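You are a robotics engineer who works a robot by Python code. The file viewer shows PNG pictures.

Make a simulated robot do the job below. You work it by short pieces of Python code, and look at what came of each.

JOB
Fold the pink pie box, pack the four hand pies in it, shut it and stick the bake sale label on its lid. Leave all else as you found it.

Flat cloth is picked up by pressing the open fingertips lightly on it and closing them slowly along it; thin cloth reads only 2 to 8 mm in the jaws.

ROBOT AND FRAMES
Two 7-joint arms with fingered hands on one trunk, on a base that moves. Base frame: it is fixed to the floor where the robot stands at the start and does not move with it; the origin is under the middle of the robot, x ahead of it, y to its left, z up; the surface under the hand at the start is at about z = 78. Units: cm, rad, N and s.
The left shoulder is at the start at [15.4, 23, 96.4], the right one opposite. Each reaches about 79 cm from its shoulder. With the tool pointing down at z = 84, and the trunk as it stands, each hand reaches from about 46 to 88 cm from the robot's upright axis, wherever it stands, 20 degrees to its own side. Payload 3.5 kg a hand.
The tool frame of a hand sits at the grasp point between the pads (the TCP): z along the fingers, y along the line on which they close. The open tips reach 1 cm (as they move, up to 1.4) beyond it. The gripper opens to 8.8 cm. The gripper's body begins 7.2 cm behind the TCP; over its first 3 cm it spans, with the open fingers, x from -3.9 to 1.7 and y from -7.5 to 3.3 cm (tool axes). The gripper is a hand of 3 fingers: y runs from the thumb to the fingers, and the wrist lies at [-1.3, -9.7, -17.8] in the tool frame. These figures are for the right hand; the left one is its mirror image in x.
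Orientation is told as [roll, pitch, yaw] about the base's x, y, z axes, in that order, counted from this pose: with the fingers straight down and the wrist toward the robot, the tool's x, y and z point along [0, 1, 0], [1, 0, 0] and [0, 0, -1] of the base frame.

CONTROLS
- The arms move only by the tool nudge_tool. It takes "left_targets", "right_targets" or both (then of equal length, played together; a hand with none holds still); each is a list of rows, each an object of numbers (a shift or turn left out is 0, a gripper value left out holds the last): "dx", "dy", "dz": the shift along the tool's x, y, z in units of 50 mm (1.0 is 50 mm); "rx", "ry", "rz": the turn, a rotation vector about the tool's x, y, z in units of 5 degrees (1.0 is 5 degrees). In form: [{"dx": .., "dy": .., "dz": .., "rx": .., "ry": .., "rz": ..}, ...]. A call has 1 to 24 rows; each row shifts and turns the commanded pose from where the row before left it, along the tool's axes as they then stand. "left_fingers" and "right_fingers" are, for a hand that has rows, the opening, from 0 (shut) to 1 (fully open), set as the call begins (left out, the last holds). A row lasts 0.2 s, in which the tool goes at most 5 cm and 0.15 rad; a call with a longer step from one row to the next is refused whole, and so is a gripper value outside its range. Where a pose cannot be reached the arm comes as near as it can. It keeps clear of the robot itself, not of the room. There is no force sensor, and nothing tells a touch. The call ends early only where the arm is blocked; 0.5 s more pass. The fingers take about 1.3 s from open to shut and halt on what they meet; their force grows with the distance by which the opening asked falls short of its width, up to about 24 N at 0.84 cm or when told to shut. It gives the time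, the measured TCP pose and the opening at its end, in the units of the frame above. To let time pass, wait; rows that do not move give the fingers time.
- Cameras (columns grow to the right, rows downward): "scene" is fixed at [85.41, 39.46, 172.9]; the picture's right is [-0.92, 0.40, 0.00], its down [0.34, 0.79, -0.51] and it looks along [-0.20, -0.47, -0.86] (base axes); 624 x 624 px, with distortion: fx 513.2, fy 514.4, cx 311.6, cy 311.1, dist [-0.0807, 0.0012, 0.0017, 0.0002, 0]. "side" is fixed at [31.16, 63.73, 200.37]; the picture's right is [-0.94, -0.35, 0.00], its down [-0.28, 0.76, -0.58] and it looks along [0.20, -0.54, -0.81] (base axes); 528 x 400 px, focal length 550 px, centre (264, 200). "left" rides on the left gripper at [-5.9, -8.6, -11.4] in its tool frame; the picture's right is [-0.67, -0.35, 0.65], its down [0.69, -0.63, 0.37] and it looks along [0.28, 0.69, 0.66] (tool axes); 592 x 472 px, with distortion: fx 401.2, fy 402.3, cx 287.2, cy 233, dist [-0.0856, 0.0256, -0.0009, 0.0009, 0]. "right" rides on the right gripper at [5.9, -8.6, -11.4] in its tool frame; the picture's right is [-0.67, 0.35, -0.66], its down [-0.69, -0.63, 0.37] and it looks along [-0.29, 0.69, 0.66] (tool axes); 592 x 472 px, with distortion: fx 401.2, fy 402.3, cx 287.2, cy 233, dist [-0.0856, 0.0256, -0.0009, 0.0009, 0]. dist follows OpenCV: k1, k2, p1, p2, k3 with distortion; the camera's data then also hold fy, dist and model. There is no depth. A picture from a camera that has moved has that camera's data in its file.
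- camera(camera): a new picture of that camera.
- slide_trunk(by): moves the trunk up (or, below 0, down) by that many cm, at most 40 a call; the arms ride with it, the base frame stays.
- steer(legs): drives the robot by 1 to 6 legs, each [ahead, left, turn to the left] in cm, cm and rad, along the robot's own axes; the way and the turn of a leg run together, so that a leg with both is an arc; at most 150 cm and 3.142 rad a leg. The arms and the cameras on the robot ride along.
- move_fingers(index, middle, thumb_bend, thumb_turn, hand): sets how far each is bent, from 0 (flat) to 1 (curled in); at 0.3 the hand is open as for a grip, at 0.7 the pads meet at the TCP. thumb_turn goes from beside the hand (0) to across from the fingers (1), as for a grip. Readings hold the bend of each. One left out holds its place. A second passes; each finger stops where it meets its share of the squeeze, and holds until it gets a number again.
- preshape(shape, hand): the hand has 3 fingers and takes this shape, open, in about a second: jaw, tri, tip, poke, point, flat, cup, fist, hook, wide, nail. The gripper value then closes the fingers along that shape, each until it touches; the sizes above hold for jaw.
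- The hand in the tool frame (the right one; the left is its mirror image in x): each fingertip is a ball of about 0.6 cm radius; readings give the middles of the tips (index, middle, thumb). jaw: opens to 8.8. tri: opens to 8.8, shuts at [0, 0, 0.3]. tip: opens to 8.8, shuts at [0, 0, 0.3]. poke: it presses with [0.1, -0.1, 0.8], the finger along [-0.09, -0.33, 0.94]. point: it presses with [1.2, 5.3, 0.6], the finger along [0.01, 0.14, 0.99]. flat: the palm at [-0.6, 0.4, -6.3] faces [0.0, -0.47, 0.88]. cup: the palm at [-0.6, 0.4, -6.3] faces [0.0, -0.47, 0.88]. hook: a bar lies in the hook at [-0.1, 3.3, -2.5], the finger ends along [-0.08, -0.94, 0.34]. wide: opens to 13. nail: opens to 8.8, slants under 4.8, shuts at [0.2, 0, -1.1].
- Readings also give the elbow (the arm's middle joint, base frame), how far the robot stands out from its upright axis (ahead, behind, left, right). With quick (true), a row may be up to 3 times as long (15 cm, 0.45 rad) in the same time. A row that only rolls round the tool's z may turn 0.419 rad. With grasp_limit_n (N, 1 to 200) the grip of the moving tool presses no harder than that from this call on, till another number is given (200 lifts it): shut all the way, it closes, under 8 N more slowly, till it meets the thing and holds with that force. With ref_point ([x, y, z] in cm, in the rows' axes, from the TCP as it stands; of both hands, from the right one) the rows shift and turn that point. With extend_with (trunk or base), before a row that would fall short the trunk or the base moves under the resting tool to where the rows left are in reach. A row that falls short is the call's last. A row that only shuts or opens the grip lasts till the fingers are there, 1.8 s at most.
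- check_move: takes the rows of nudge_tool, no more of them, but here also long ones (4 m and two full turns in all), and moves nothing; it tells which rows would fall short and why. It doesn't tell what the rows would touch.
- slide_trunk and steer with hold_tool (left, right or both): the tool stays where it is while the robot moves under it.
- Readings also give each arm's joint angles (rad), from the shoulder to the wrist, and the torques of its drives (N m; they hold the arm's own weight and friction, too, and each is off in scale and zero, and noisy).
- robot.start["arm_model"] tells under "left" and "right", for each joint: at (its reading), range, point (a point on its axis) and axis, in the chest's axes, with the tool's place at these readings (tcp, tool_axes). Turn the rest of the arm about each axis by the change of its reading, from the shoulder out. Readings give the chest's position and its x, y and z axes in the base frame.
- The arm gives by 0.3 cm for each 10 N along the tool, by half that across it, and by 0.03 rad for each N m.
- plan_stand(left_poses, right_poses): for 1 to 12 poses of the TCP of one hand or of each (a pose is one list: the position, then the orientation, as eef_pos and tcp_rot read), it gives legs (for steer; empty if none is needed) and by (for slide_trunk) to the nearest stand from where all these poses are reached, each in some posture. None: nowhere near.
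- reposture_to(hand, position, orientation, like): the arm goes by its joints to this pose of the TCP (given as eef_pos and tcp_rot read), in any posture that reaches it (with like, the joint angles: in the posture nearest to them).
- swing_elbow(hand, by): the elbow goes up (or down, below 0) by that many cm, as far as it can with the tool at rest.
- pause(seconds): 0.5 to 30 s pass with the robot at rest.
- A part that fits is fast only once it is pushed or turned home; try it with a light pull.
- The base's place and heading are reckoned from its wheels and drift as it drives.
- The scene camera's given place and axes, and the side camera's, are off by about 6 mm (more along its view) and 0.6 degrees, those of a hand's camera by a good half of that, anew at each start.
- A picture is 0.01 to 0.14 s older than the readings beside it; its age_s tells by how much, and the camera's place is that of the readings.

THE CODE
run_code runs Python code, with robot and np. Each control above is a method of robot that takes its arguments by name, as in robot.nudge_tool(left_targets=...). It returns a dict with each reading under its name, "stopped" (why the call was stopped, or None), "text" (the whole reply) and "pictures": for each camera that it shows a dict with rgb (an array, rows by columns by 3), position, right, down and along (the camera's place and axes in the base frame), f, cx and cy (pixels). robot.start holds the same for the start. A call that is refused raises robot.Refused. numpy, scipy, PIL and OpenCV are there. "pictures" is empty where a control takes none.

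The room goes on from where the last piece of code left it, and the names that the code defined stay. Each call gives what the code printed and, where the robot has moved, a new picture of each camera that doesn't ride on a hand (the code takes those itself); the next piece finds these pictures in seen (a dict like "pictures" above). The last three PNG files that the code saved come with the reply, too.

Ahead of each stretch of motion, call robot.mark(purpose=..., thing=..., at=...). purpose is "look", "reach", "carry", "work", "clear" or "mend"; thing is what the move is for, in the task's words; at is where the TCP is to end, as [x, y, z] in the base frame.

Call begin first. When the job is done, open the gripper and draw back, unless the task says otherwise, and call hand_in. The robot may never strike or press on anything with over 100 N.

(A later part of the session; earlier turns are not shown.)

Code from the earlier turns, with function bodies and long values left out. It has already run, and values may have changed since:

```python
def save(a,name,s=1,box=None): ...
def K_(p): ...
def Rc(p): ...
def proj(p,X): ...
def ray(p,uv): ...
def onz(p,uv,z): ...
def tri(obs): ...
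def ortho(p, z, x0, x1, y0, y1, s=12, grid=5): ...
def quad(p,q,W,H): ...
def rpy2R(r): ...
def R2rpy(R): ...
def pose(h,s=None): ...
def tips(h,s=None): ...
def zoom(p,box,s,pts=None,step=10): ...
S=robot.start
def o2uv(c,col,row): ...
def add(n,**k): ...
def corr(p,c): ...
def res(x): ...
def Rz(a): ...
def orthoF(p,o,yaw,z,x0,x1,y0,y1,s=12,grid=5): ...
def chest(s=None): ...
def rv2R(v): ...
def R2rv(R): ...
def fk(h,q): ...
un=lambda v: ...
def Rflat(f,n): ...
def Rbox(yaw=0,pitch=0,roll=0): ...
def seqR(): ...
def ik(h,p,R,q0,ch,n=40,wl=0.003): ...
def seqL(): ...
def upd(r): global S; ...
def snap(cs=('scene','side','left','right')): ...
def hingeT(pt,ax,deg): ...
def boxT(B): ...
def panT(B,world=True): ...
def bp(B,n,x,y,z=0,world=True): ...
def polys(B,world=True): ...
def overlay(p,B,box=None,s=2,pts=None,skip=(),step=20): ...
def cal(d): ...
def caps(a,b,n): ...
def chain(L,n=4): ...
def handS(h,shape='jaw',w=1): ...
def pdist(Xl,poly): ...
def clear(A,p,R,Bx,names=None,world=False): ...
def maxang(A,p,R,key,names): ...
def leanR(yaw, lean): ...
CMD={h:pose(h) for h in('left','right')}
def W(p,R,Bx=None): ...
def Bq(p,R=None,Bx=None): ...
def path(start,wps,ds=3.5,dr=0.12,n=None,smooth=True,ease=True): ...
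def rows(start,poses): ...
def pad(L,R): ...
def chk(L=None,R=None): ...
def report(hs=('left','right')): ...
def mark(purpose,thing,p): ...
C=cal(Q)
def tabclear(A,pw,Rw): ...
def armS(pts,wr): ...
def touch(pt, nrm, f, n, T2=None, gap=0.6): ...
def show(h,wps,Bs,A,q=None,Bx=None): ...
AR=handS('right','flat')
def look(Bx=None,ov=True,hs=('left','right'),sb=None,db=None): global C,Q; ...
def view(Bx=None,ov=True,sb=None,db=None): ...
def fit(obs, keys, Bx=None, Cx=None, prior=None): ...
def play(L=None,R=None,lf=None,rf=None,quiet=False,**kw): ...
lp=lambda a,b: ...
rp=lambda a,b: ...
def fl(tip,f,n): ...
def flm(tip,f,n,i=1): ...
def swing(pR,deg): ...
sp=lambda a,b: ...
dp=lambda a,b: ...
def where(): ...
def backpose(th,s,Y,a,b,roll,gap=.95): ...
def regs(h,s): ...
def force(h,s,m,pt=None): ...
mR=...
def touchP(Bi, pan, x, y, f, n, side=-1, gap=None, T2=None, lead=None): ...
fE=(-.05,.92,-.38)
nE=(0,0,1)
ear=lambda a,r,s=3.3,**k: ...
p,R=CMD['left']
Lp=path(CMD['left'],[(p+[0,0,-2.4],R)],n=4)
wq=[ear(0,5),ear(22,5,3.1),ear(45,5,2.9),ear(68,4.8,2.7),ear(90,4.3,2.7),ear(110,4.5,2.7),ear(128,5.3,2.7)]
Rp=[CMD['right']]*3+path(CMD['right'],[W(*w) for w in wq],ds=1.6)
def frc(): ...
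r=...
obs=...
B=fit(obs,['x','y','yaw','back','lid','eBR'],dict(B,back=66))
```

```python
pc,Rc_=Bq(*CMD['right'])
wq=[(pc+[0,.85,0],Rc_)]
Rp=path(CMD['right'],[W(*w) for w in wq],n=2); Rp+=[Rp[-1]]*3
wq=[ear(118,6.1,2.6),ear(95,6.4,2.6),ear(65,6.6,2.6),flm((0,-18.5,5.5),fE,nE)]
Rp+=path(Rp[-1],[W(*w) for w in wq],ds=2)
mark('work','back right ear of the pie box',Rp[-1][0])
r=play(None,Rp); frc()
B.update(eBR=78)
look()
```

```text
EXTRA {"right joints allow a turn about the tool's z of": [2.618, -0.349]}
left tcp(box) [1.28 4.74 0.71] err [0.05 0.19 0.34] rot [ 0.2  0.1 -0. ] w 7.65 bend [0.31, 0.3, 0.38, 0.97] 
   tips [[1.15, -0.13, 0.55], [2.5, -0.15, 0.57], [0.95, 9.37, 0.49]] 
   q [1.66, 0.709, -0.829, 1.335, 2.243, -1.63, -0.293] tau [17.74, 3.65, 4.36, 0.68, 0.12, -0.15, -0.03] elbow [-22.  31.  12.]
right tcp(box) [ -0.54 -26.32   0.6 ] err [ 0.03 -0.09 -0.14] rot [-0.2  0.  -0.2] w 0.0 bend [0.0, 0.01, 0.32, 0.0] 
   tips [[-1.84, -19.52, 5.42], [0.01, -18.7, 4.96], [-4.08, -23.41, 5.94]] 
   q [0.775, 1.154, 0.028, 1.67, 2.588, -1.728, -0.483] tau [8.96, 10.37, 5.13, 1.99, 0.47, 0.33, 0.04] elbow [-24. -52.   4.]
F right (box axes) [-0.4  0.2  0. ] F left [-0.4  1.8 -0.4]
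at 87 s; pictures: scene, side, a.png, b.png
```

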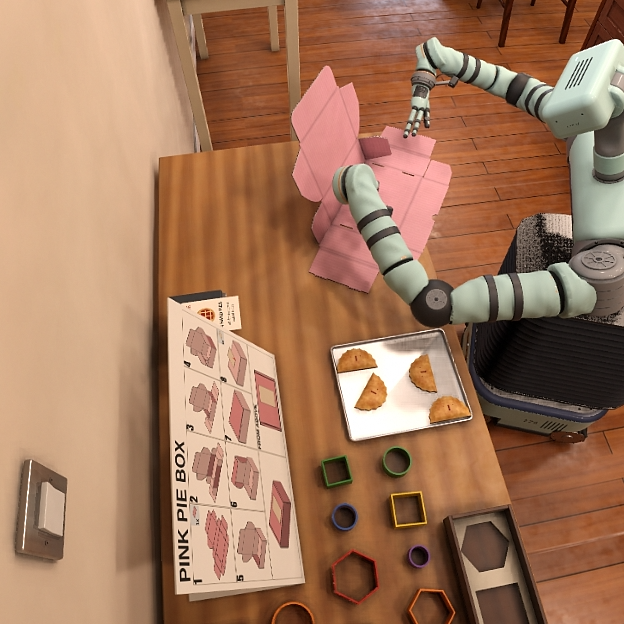

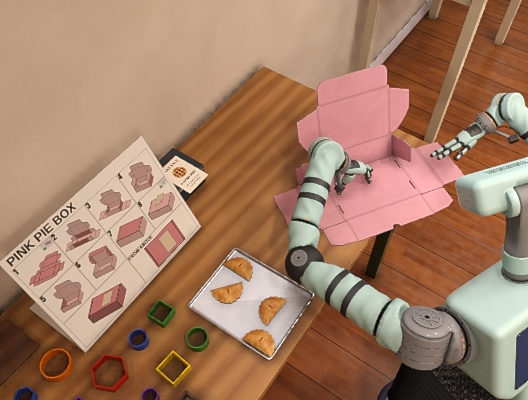

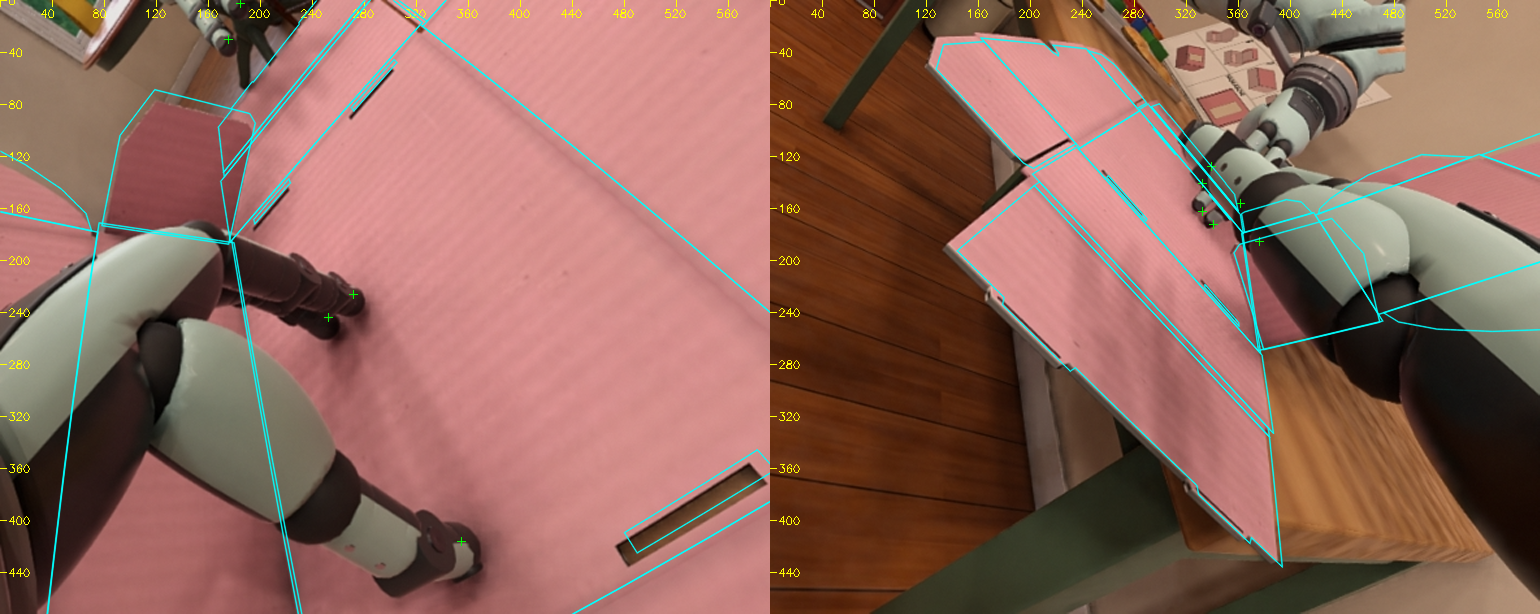

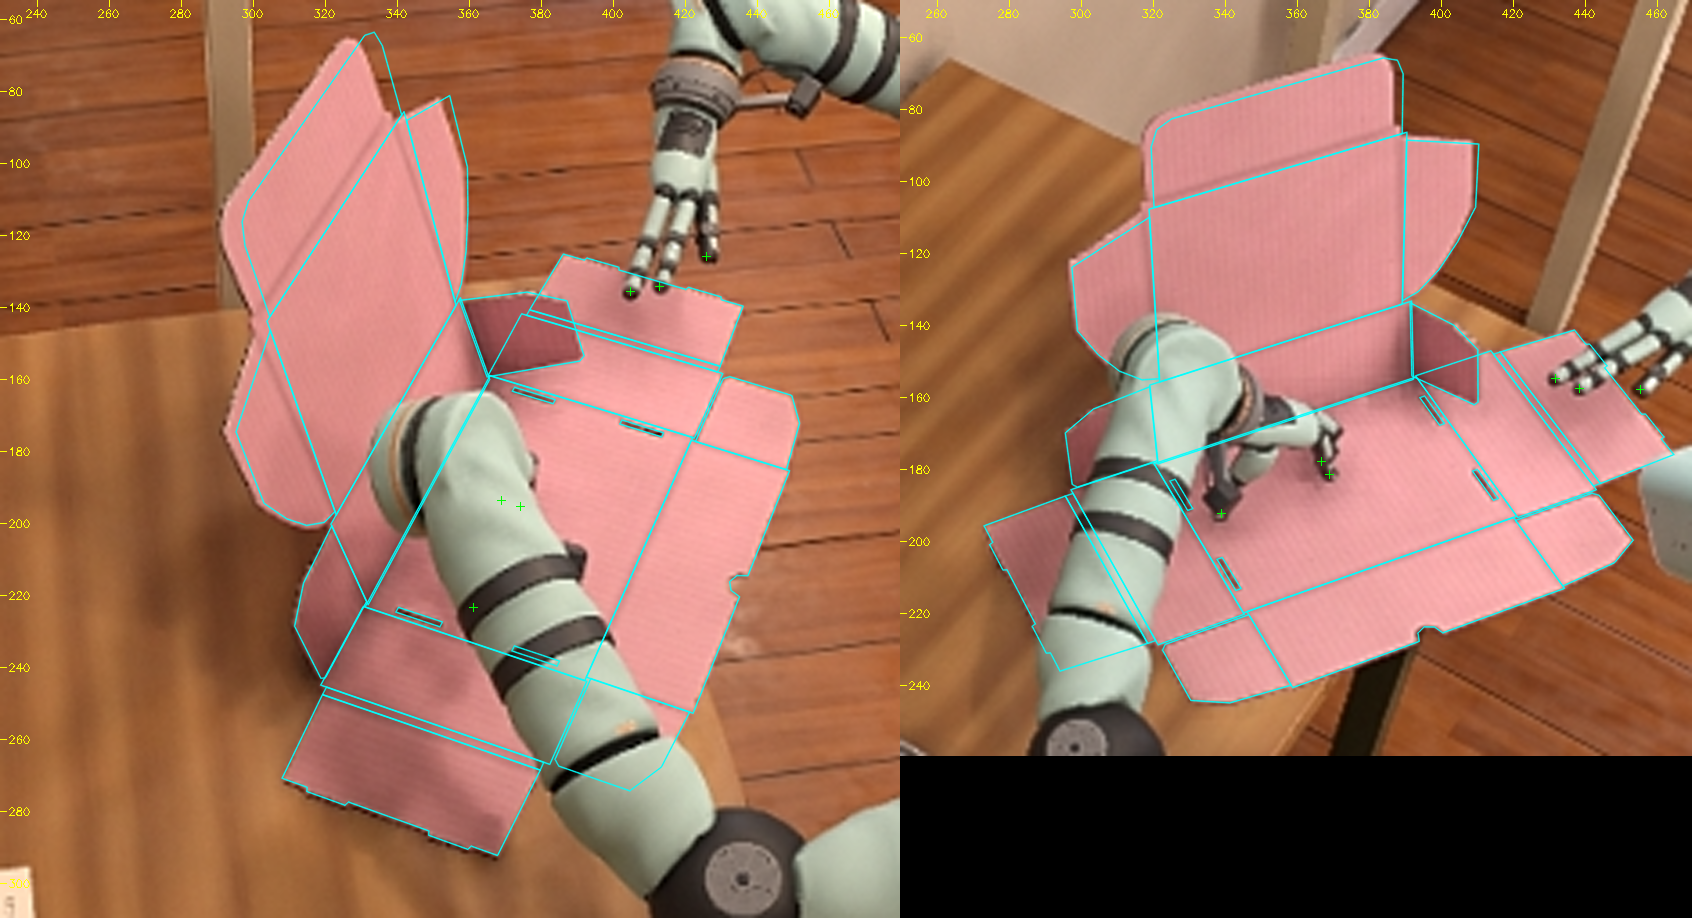

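```python
B.update(back=64,eBR=79)
def fw(th,s,Y,f,**k): return touchP(dict(B,front=th),'front',-7.62-s,Y,f,(0,0,1),lead=1,**k)
wa=[flm((-12,-17,3.8),(0,1,-.2),(0,0,1)),flm((-17,-12,.8),(.1,1,0),(0,0,1)),flm((-16,-7.5,-1.9),(.1,1,.12),(0,0,1)),fw(0,5.3,-4,(.1,1,.15),gap=1.6)]
ths=(15,35,55,75,95,115,132)
wb=[fw(15,5.4,-3.5,(.13,1,.12)),fw(35,5.6,-3.5,(.18,1,.06)),fw(55,5.7,-3.5,(.22,1,0)),fw(75,5.7,-3.5,(.25,1,-.1)),fw(95,5.7,-3.5,(.24,1,-.18)),fw(115,5.6,-3.5,(.18,1,-.28)),fw(132,5.5,-3.5,(.12,1,-.35))]
show('right',wa+wb,[B]*4+[dict(B,front=a) for a in ths],AR)
Ra=path(CMD['right'],[W(*w) for w in wa],ds=2.8); print([min(v[0] for v in clear(AR,*Bq(p,R),B).values()) for p,R in Ra])
Rb=path(Ra[-1],[W(*w) for w in wb],ds=1.5); print(len(Ra),len(Rb))
p,R=CMD['left']; Lp=path(CMD['left'],[(p+[0,0,-.15],R)],n=2)
r=chk(Lp,Ra+Rb)
if 'every row is in reach' in r:
    mark('reach','front wall of the pie box',Ra[-1][0])
    r=play(Lp,Ra,quiet=True)
    mark('work','front wall of the pie box',Rb[-1][0])
    r=play(None,Rb); frc()
    B.update(front=132)
    look()
```

```text
[-13.  -23.6  -2.4] [('eFR', (3.15, 8)), ('oR', (5.07, 17)), ('sR', (5.55, 16))] tab (11.41, 17) ik 0.0 [ 0.3  0.9  0.4  2.1  2.5 -1.6 -0.5]
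[-18.5 -17.2  -6.5] [('front', (1.75, 17)), ('eFR', (1.94, 17)), ('iR', (8.36, 31))] tab (12.27, 17) ik 0.0 [ 0.1  0.5  0.3  2.3  2.2 -1.4 -0.6]
[-17.4 -11.8  -9.8] [('front', (1.47, 17)), ('eFR', (2.14, 13)), ('base', (7.87, 17))] tab (8.97, 17) ik 0.0 [ 0.2  0.3  0.1  2.2  2.1 -1.4 -0.8]
[-14.3  -8.   -9.6] [('front', (0.8, 17)), ('eFR', (1.62, 10)), ('base', (4.81, 17))] tab (4.49, 17) ik 0.0 [ 0.3  0.3  0.   2.1  2.  -1.4 -0.8]
[-14.6  -7.7  -7.4] [('front', (0.15, 17)), ('eFR', (1.08, 9)), ('iR', (4.5, 32))] tab (4.38, 17) ik 0.0 [ 0.3  0.3  0.   2.2  1.9 -1.3 -0.6]
[-14.5  -8.1  -5.2] [('front', (0.15, 17)), ('eFR', (1.16, 9)), ('oR', (4.52, 31))] tab (4.73, 17) ik 0.0 [ 0.3  0.3  0.   2.3  1.8 -1.3 -0.5]
[-13.7  -8.5  -3.2] [('front', (0.15, 17)), ('eFR', (1.42, 9)), ('oR', (4.32, 31))] tab (5.08, 17) ik 0.0 [ 0.4  0.4  0.1  2.4  1.7 -1.3 -0.3]
[-12.3  -9.1  -1.6] [('front', (0.15, 17)), ('eFR', (1.73, 9)), ('oR', (4.53, 31))] tab (5.28, 17) ik 0.0 [ 0.5  0.5  0.1  2.4  1.7 -1.4 -0.1]
[-10.4  -9.6  -0.7] [('front', (0.15, 17)), ('eFR', (1.77, 31)), ('iR', (4.46, 31))] tab (5.32, 17) ik 0.0 [ 0.6  0.6  0.   2.3  1.7 -1.4  0. ]
[ -8.2 -10.3  -0.3] [('front', (0.15, 17)), ('eFR', (1.63, 31)), ('iR', (4.58, 31))] tab (4.96, 17) ik 0.0 [ 0.7  0.7  0.   2.2  1.8 -1.5  0.1]
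[ -6.4 -10.7  -0.6] [('front', (0.15, 17)), ('eFR', (1.83, 31)), ('base', (3.96, 17))] tab (4.19, 17) ik 0.0 [ 0.8  0.7 -0.   2.1  1.9 -1.6  0. ]
[4.86, 4.68, 4.37, 3.94, 3.37, 2.9, 2.16, 1.76, 1.74, 1.8, 1.77, 1.18, 0.93, 0.8]
14 12
every row is in reach
left fingertips at the last pose, as now bent (base frame): [[36.6, -35.2, 78.5], [37.5, -36.3, 78.5], [43.5, -28.6, 78.6]]
right fingertips at the last pose, as now bent (base frame): [[28.5, -32.3, 82.9], [30.3, -33.3, 82.4], [24.1, -32.5, 83.2]]
EXTRA {"left joints allow a turn about the tool's z of": [0.873, -3.142], "right joints allow a turn about the tool's z of": [1.047, -3.665]}
EXTRA {"right joints allow a turn about the tool's z of": [1.745, -4.189]}
left tcp(box) [1.28 4.56 0.57] err [0.04 0.   0.35] rot [ 0.1  0.  -0.1] w 7.67 bend [0.31, 0.3, 0.38, 0.97] 
   tips [[1.14, -0.32, 0.42], [2.53, -0.37, 0.4], [0.91, 9.12, 0.41]] 
   q [1.66, 0.707, -0.829, 1.333, 2.241, -1.628, -0.297] tau [13.66, 3.86, 3.02, 0.76, 0.2, -0.58, 0.07] elbow [-22.  31.  12.]
right tcp(box) [ -6.53 -10.73  -0.59] err [-0.09  0.    0.04] rot [ 0.  -0.4  0.1] w 0.0 bend [0.0, 0.0, 0.32, 0.0] 
   tips [[-6.75, -4.11, 4.64], [-4.65, -3.3, 5.61], [-9.61, -7.6, 4.9]] 
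   q [0.789, 0.766, -0.044, 2.128, 1.918, -1.501, 0.0] tau [7.84, 6.49, 4.23, 1.41, -0.44, 0.25, 0.22] elbow [-24. -44.  -5.]
F right (box axes) [ 3.   0.3 -1.4] F left [-3.   1.5 -4.4]
at 99 s; pictures: scene, side, a.png, b.png
```

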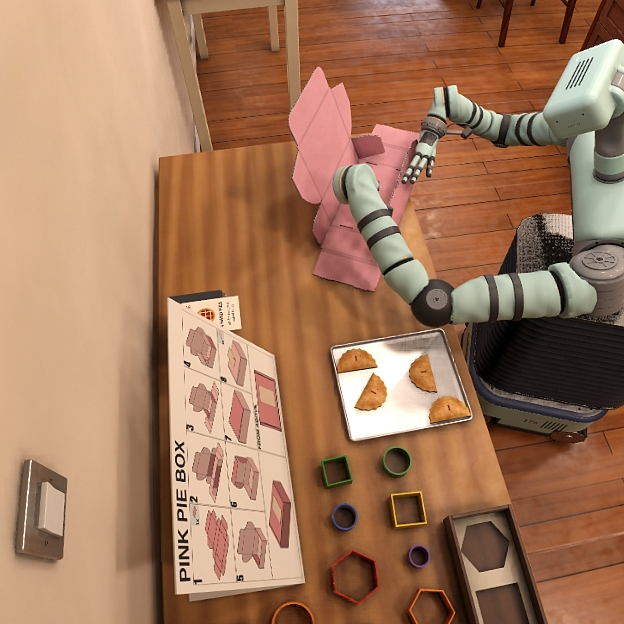

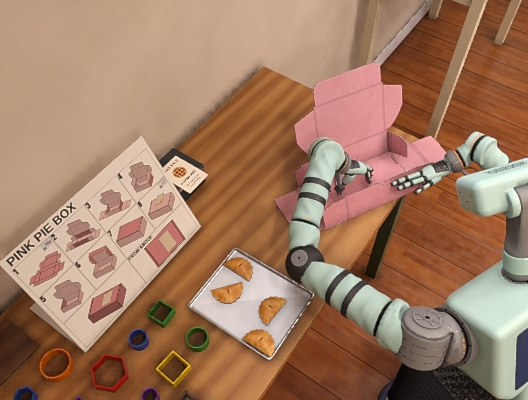

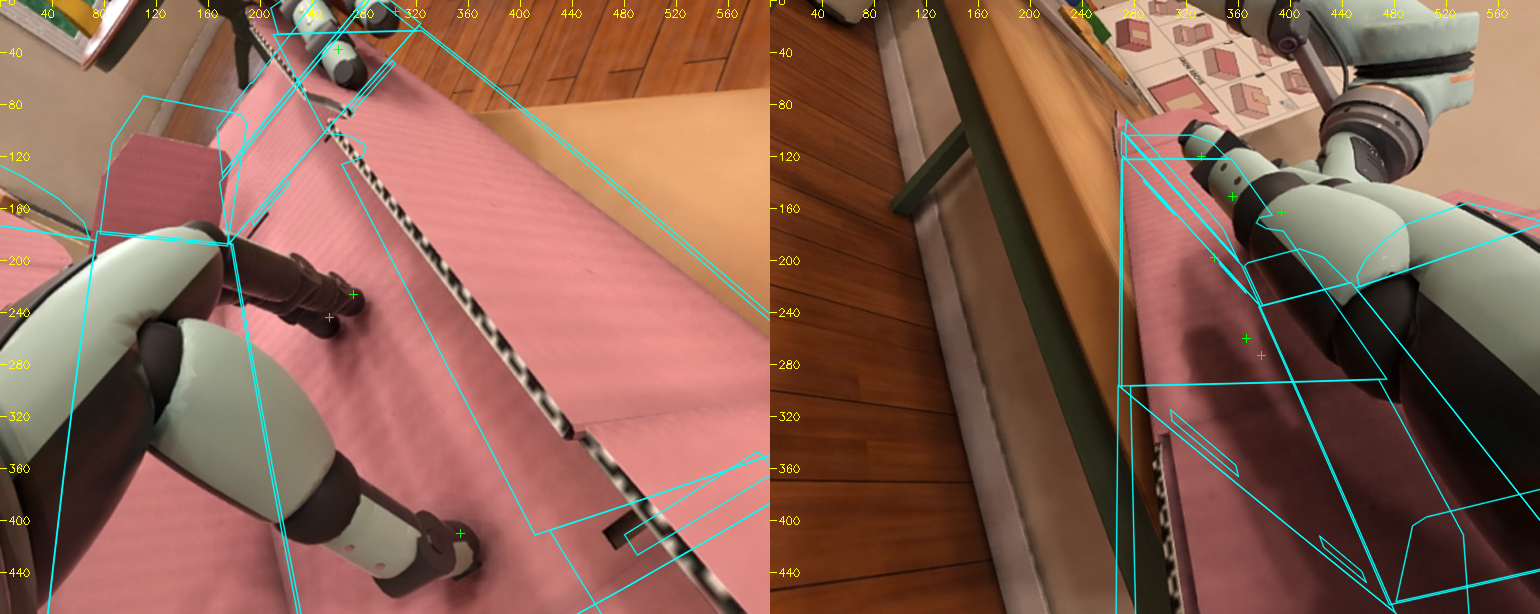

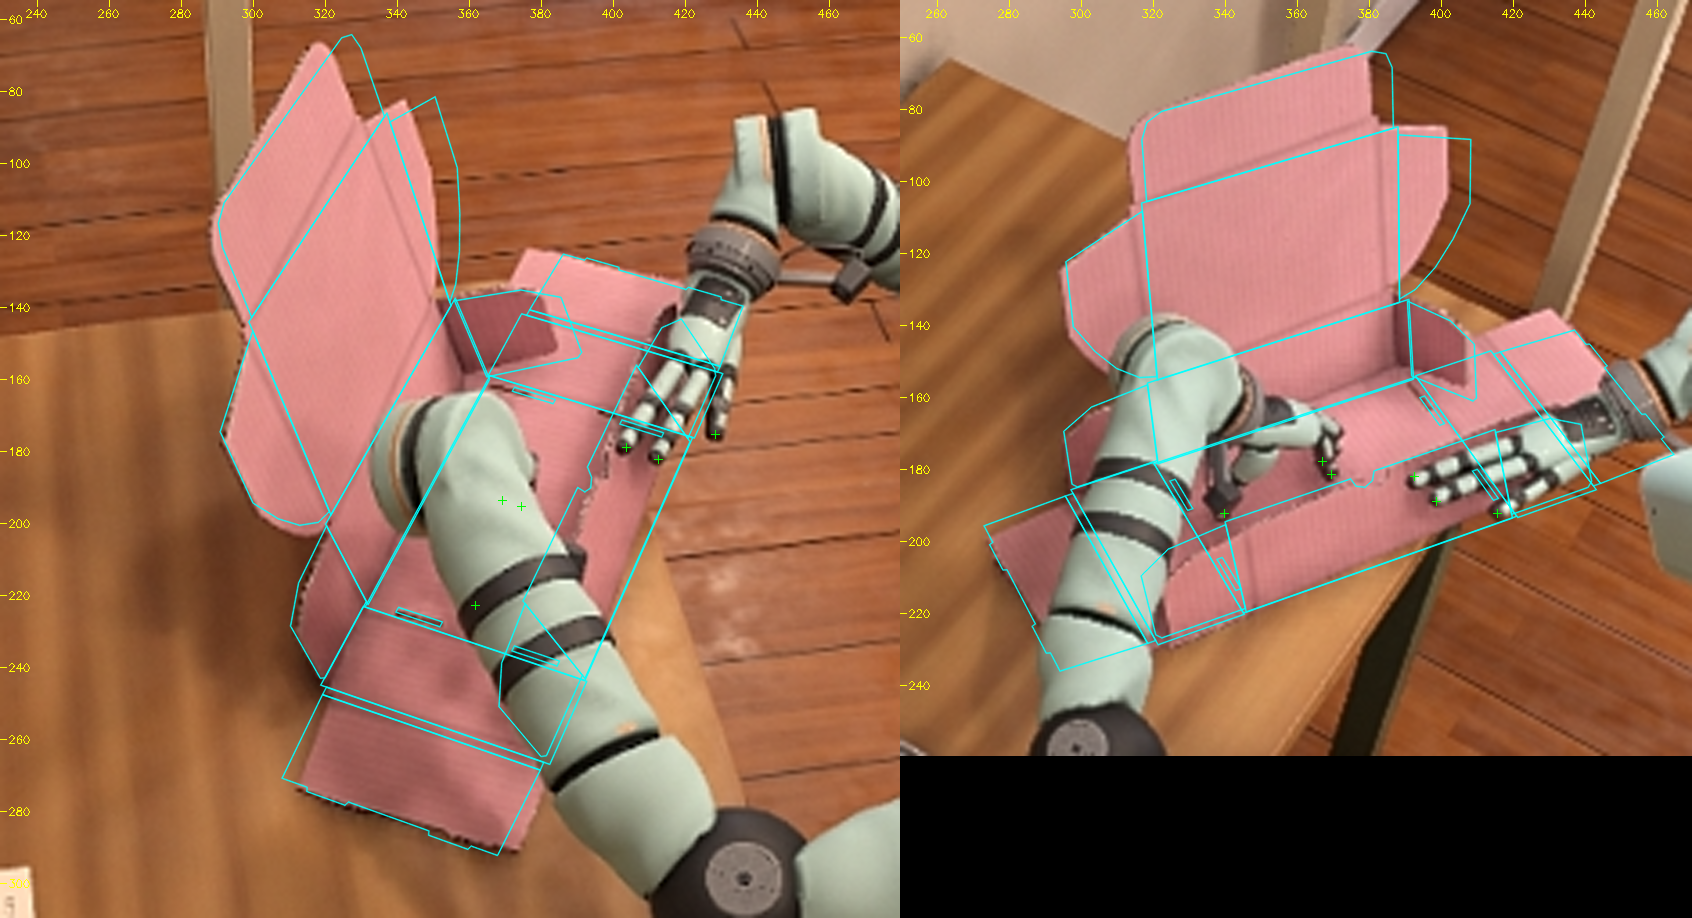

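```python
obs=[('scene','iL',7.1,26.5,sp(297,789)),('scene','iL',-7.1,26.5,sp(519,851)),('scene','iR',7.1,-26.5,sp(527,248)),('side','iR',7.1,-26.5,dp(1551,309)),('side','iL',7.1,26.5,dp(989,535)),
('side','flL',26.8,17,dp(1060,270)),('side','flR',26.8,-17,dp(1447,127)),('scene','flL',26.8,17,sp(220,433)),('scene','eBL',12.95,18.8,sp(298,631)),
('left','front',-14.78,11.5,lp(570,436)),('left','front',-14.78,1,lp(330,121)),('side','eFL',-12.95,18.8,dp(1163,598)),('scene','eFR',-12.95,-18.8,sp(673,307))]
B=fit(obs,['x','y','yaw','back','front'],dict(B,yaw=-43,front=122))
print(Bq(tips('right')),sorted(clear(AR,*Bq(*pose('right')),B).items(),key=lambda k:k[1][0])[:2])
Rp=path(CMD['right'],[W(*fw(137,5.2,-3.3,(.1,1,-.35)))],n=3)
mark('work','front wall of the pie box',Rp[-1][0])
r=play(None,Rp); frc()
B.update(front=137)
look()
```

```text
{'x': np.float64(36.35), 'y': np.float64(-34.96), 'yaw': np.float64(-43.19), 'back': np.float64(64.13), 'front': np.float64(120.48)} res [ 0.4 -0.6  0.1  1.   2.1  0.5  1.6  1.3 -1.2  2.  -1.  -0.5  0.5 -0.1
  1.   5.8 -1.1  1.7 -0.5 -1.2 -0.5 -0.8 -2.7 -7.9 -1.1 -2.4]
[[ -7.65058156  -3.39987559   4.63674759]
 [ -5.4960248   -2.73083764   5.61320721]
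 [-10.74228453  -6.68309364   4.90367826]] [('front', (-0.07, 17)), ('eFR', (1.87, 31))]
EXTRA {"right joints allow a turn about the tool's z of": [1.92, -1.396]}
left tcp(box) [0.79 4.82 0.68] err [-0.12  0.12  0.46] rot [ 0.1 -0.1 -0.3] w 7.68 bend [0.31, 0.3, 0.38, 0.97] 
   tips [[0.3, -0.04, 0.53], [1.69, -0.19, 0.51], [0.75, 9.39, 0.52]] 
   q [1.658, 0.707, -0.827, 1.333, 2.244, -1.632, -0.298] tau [14.61, 4.53, 3.04, 0.28, -0.07, -0.45, 0.09] elbow [-20.  33.  12.]
right tcp(box) [ -6.33 -10.48  -1.09] err [-0.21  0.1   0.02] rot [-0.2 -0.3  0. ] w 0.0 bend [0.0, 0.0, 0.32, 0.0] 
   tips [[-6.67, -3.84, 4.11], [-4.71, -3.21, 4.02], [-9.46, -7.38, 4.39]] 
   q [0.841, 0.771, -0.061, 2.002, 2.039, -1.552, -0.122] tau [7.86, 7.46, 4.34, 1.72, -0.6, 0.1, 0.17] elbow [-26. -42.  -4.]
F right (box axes) [ 2.9 -0.9 -2.2] F left [-1.2  2.  -3.7]
at 103 s; pictures: scene, side, a.png, b.png
```

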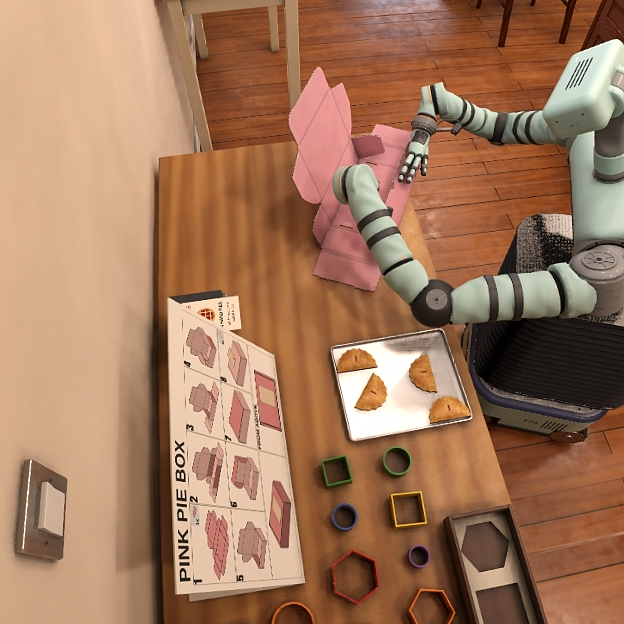

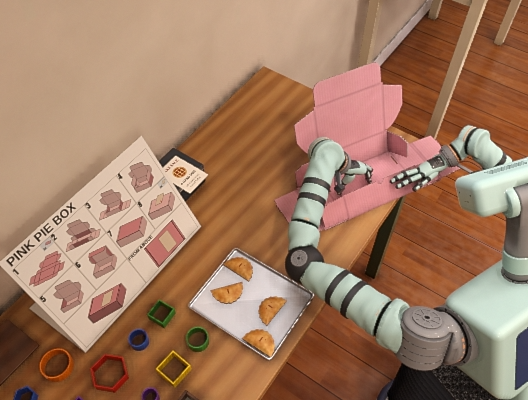

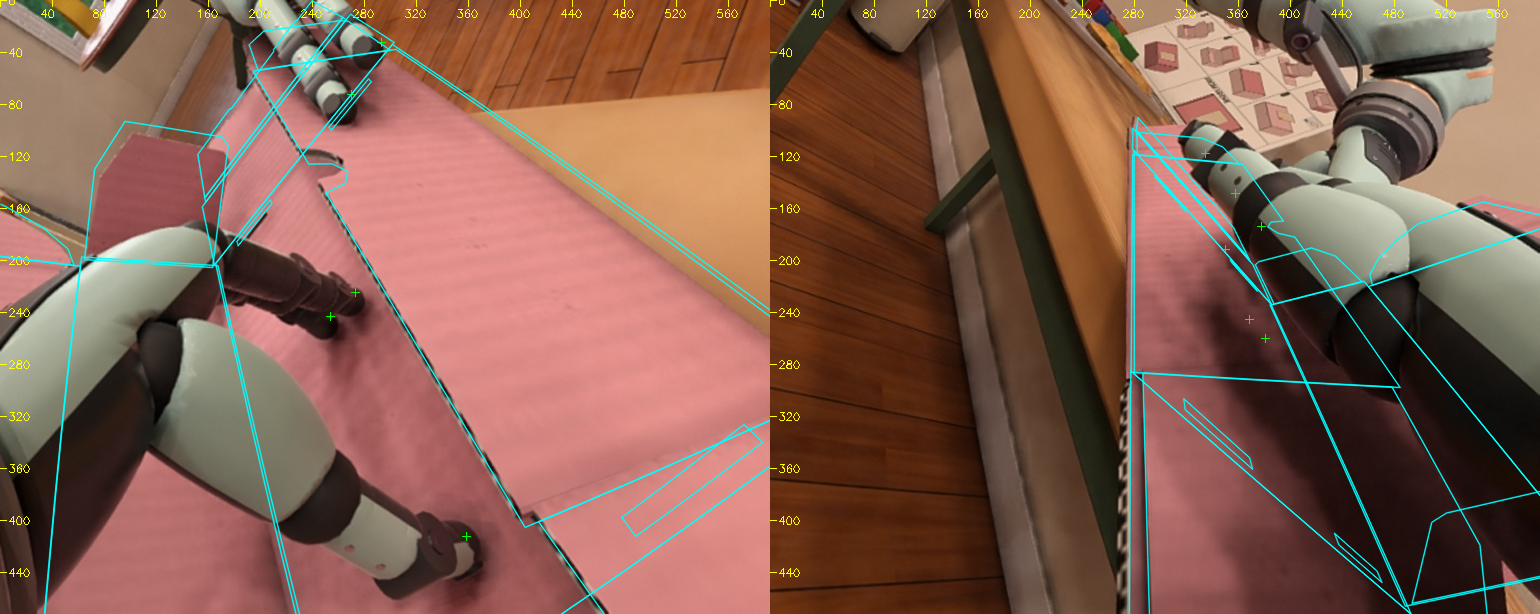

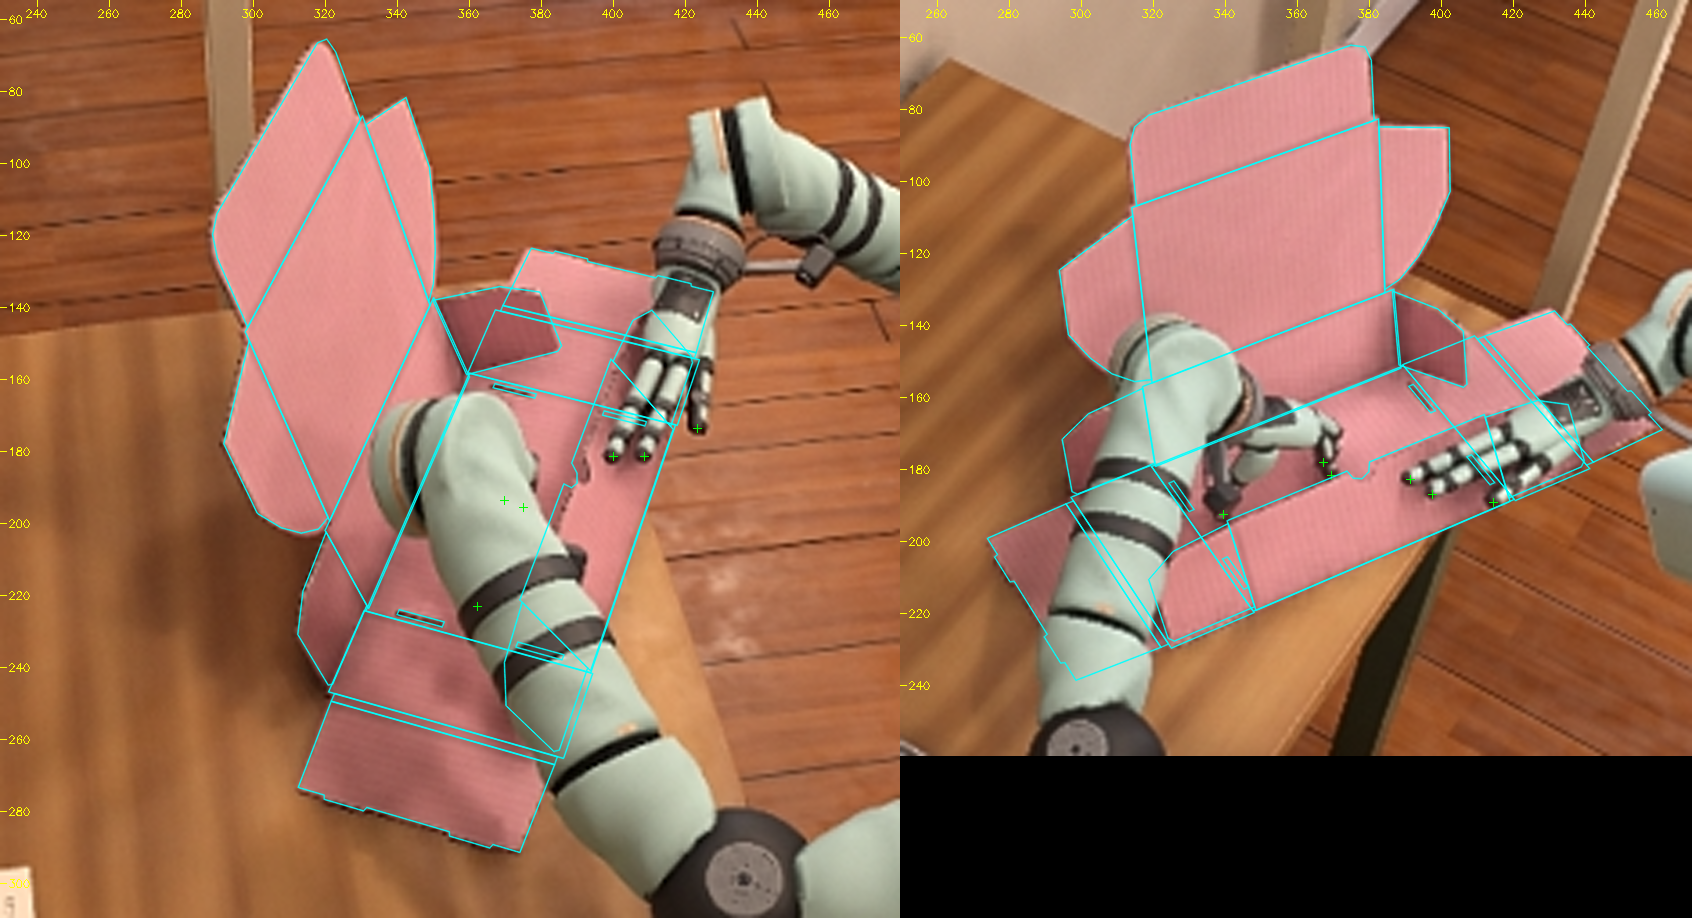

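```python
Rp=path(CMD['right'],[W(*fw(149,5.2,-3.3,(.08,1,-.38)))],n=3)
mark('work','front wall of the pie box',Rp[-1][0])
r=play(None,Rp); frc()
B.update(front=147)
Q=snap(['left','right']); C.update(cal(Q))
save(np.hstack([overlay(C['left'],B,s=1.3,step=40),overlay(C['right'],B,s=1.3,step=40)]),'a.png')
```

```text
EXTRA {"right joints allow a turn about the tool's z of": [2.094, -1.396]}
left tcp(box) [0.78 4.79 0.67] err [-0.13  0.1   0.45] rot [-0.  -0.1 -0.2] w 7.69 bend [0.31, 0.3, 0.38, 0.97] 
   tips [[0.3, -0.06, 0.52], [1.69, -0.21, 0.51], [0.75, 9.49, 0.46]] 
   q [1.656, 0.707, -0.826, 1.333, 2.243, -1.628, -0.3] tau [15.62, 3.68, 2.9, 0.34, -0.03, -0.54, 0.14] elbow [-20.  33.  12.]
right tcp(box) [ -5.23 -10.9   -1.58] err [-0.04 -0.16  0.09] rot [ 0.3 -0.4  0.1] w 0.0 bend [0.0, 0.0, 0.32, 0.0] 
   tips [[-5.71, -4.18, 3.5], [-3.92, -3.33, 3.77], [-8.43, -7.77, 3.85]] 
   q [0.867, 0.775, -0.079, 1.944, 2.065, -1.576, -0.161] tau [8.22, 6.24, 3.49, 1.25, -0.79, -0.11, 0.13] elbow [-25. -41.  -4.]
F right (box axes) [ 3.1  1.3 -4.2] F left [-1.9  2.3 -3.5]
at 106 s; pictures: scene, side, a.png
```

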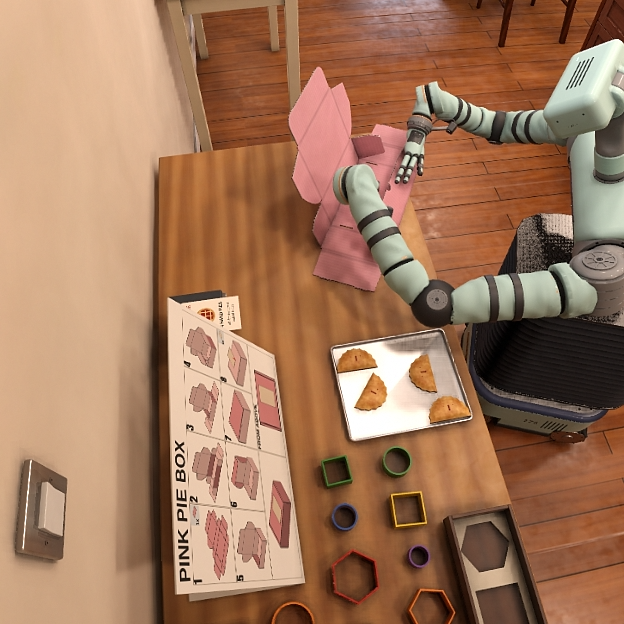

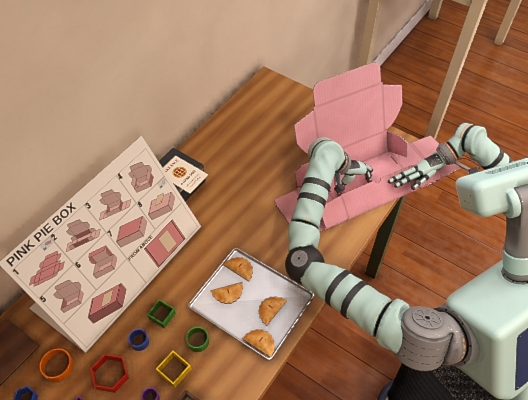

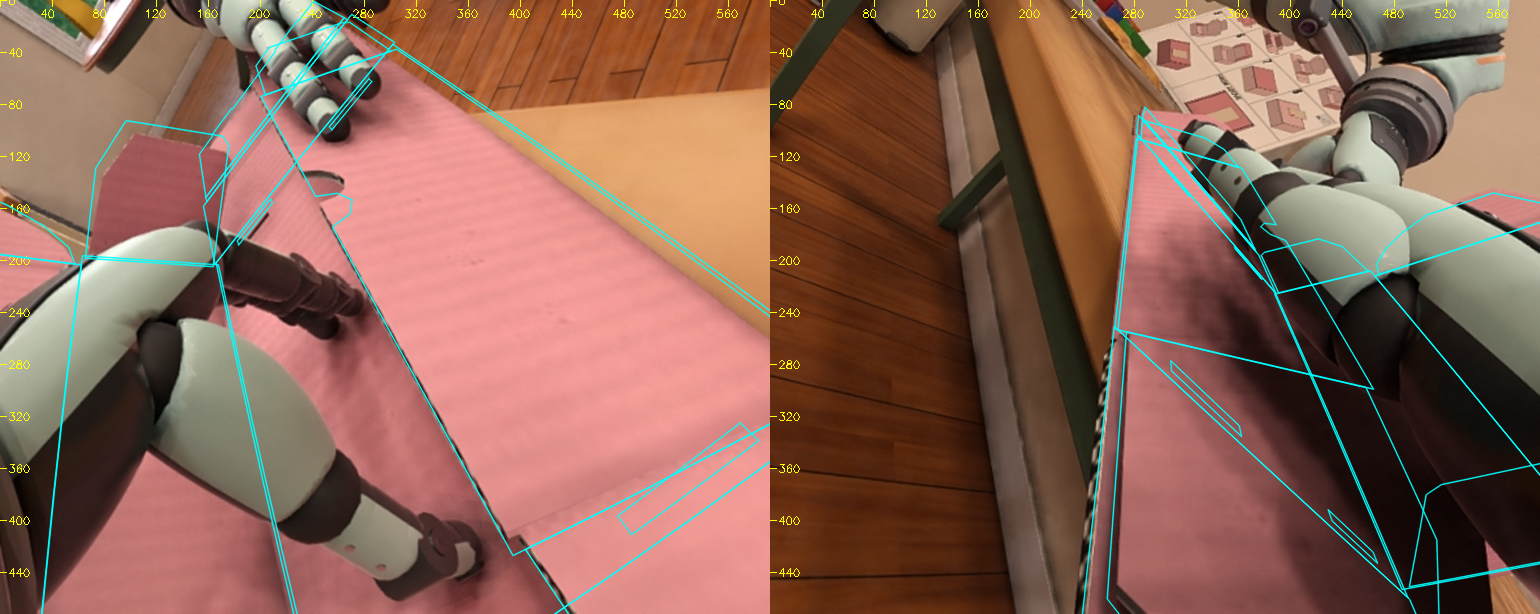

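```python
fF=(.1,.92,-.36)
def earF(a,r,s=3.0,**k): return touchP(dict(B,eFR=a),'eFR',-7.62-s,-11.5-r,fF,(0,0,1),**k)
B.update(front=82)
wq=[fw(125,5.3,-3.6,(.14,1,-.33)),fw(100,5.3,-4,(.2,1,-.28)),fw(76,5.2,-5,(.2,1,-.28),gap=1.2),flm((-10.6,-11,4),(.15,.95,-.33),(0,0,1)),earF(0,4.8,gap=2.1)]
show('right',wq,[dict(B,front=a) for a in(125,100,80,80,80)],AR)
Rp=path(CMD['right'],[W(*w) for w in wq],ds=2.2)
r=chk(None,Rp)
if 'every row is in reach' in r:
    mark('reach','front right ear of the pie box',Rp[-1][0])
    r=play(None,Rp); frc()
    look()
```

```text
[ -7.3 -10.7  -0.6] [('front', (0.15, 17)), ('eFR', (1.72, 31)), ('base', (4.13, 17))] tab (4.36, 17) ik 0.0 [ 0.8  0.8 -0.   2.1  2.  -1.5 -0.1]
[ -9.9 -10.7  -0.4] [('front', (0.15, 17)), ('eFR', (1.82, 10)), ('base', (4.67, 17))] tab (4.9, 17) ik 0.0 [ 0.7  0.7  0.   2.2  1.9 -1.5 -0. ]
[-12.3 -11.7  -1. ] [('front', (0.76, 17)), ('eFR', (1.64, 11)), ('base', (4.62, 17))] tab (5.02, 17) ik 0.0 [ 0.6  0.8  0.1  2.3  1.9 -1.4 -0. ]
[-12.7 -18.1  -1.2] [('front', (1.52, 17)), ('eFR', (1.58, 17)), ('oR', (4.36, 17))] tab (6.89, 17) ik 0.0 [ 0.5  0.9  0.2  2.2  2.2 -1.5 -0.2]
[-11.8 -23.7  -2.3] [('eFR', (1.19, 17)), ('oR', (2.82, 17)), ('sR', (3.73, 16))] tab (8.08, 17) ik 0.0 [ 0.4  0.9  0.3  2.1  2.4 -1.7 -0.3]
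every row is in reach
right fingertips at the last pose, as now bent (base frame): [[15.9, -39.0, 81.0], [17.8, -39.9, 80.9], [11.5, -39.6, 81.4]]
EXTRA {"right joints allow a turn about the tool's z of": [1.222, -0.873]}
left tcp(box) [0.8  4.8  0.67] err [-0.11  0.1   0.45] rot [-0.1 -0.1 -0.2] w 7.65 bend [0.31, 0.3, 0.38, 0.97] 
   tips [[0.32, -0.05, 0.53], [1.71, -0.2, 0.52], [0.63, 9.52, 0.47]] 
   q [1.655, 0.707, -0.826, 1.333, 2.243, -1.628, -0.302] tau [15.66, 3.67, 3.15, 0.56, -0.12, -0.36, 0.01] elbow [-20.  33.  12.]
right tcp(box) [-11.8  -23.83  -2.38] err [ 0.02 -0.09 -0.06] rot [ 0.1 -0.2 -0.5] w 0.0 bend [0.0, 0.0, 0.32, 0.0] 
   tips [[-11.98, -17.03, 2.61], [-10.06, -16.41, 2.56], [-14.84, -20.51, 3.02]] 
   q [0.412, 0.951, 0.319, 2.098, 2.368, -1.658, -0.3] tau [5.28, 9.23, 4.2, 2.52, 0.32, 0.43, 0.01] elbow [-37. -50.  -2.]
F right (box axes) [-0.1  1.  -0.4] F left [-0.4  1.3 -3.7]
at 113 s; pictures: scene, side, a.png, b.png
```

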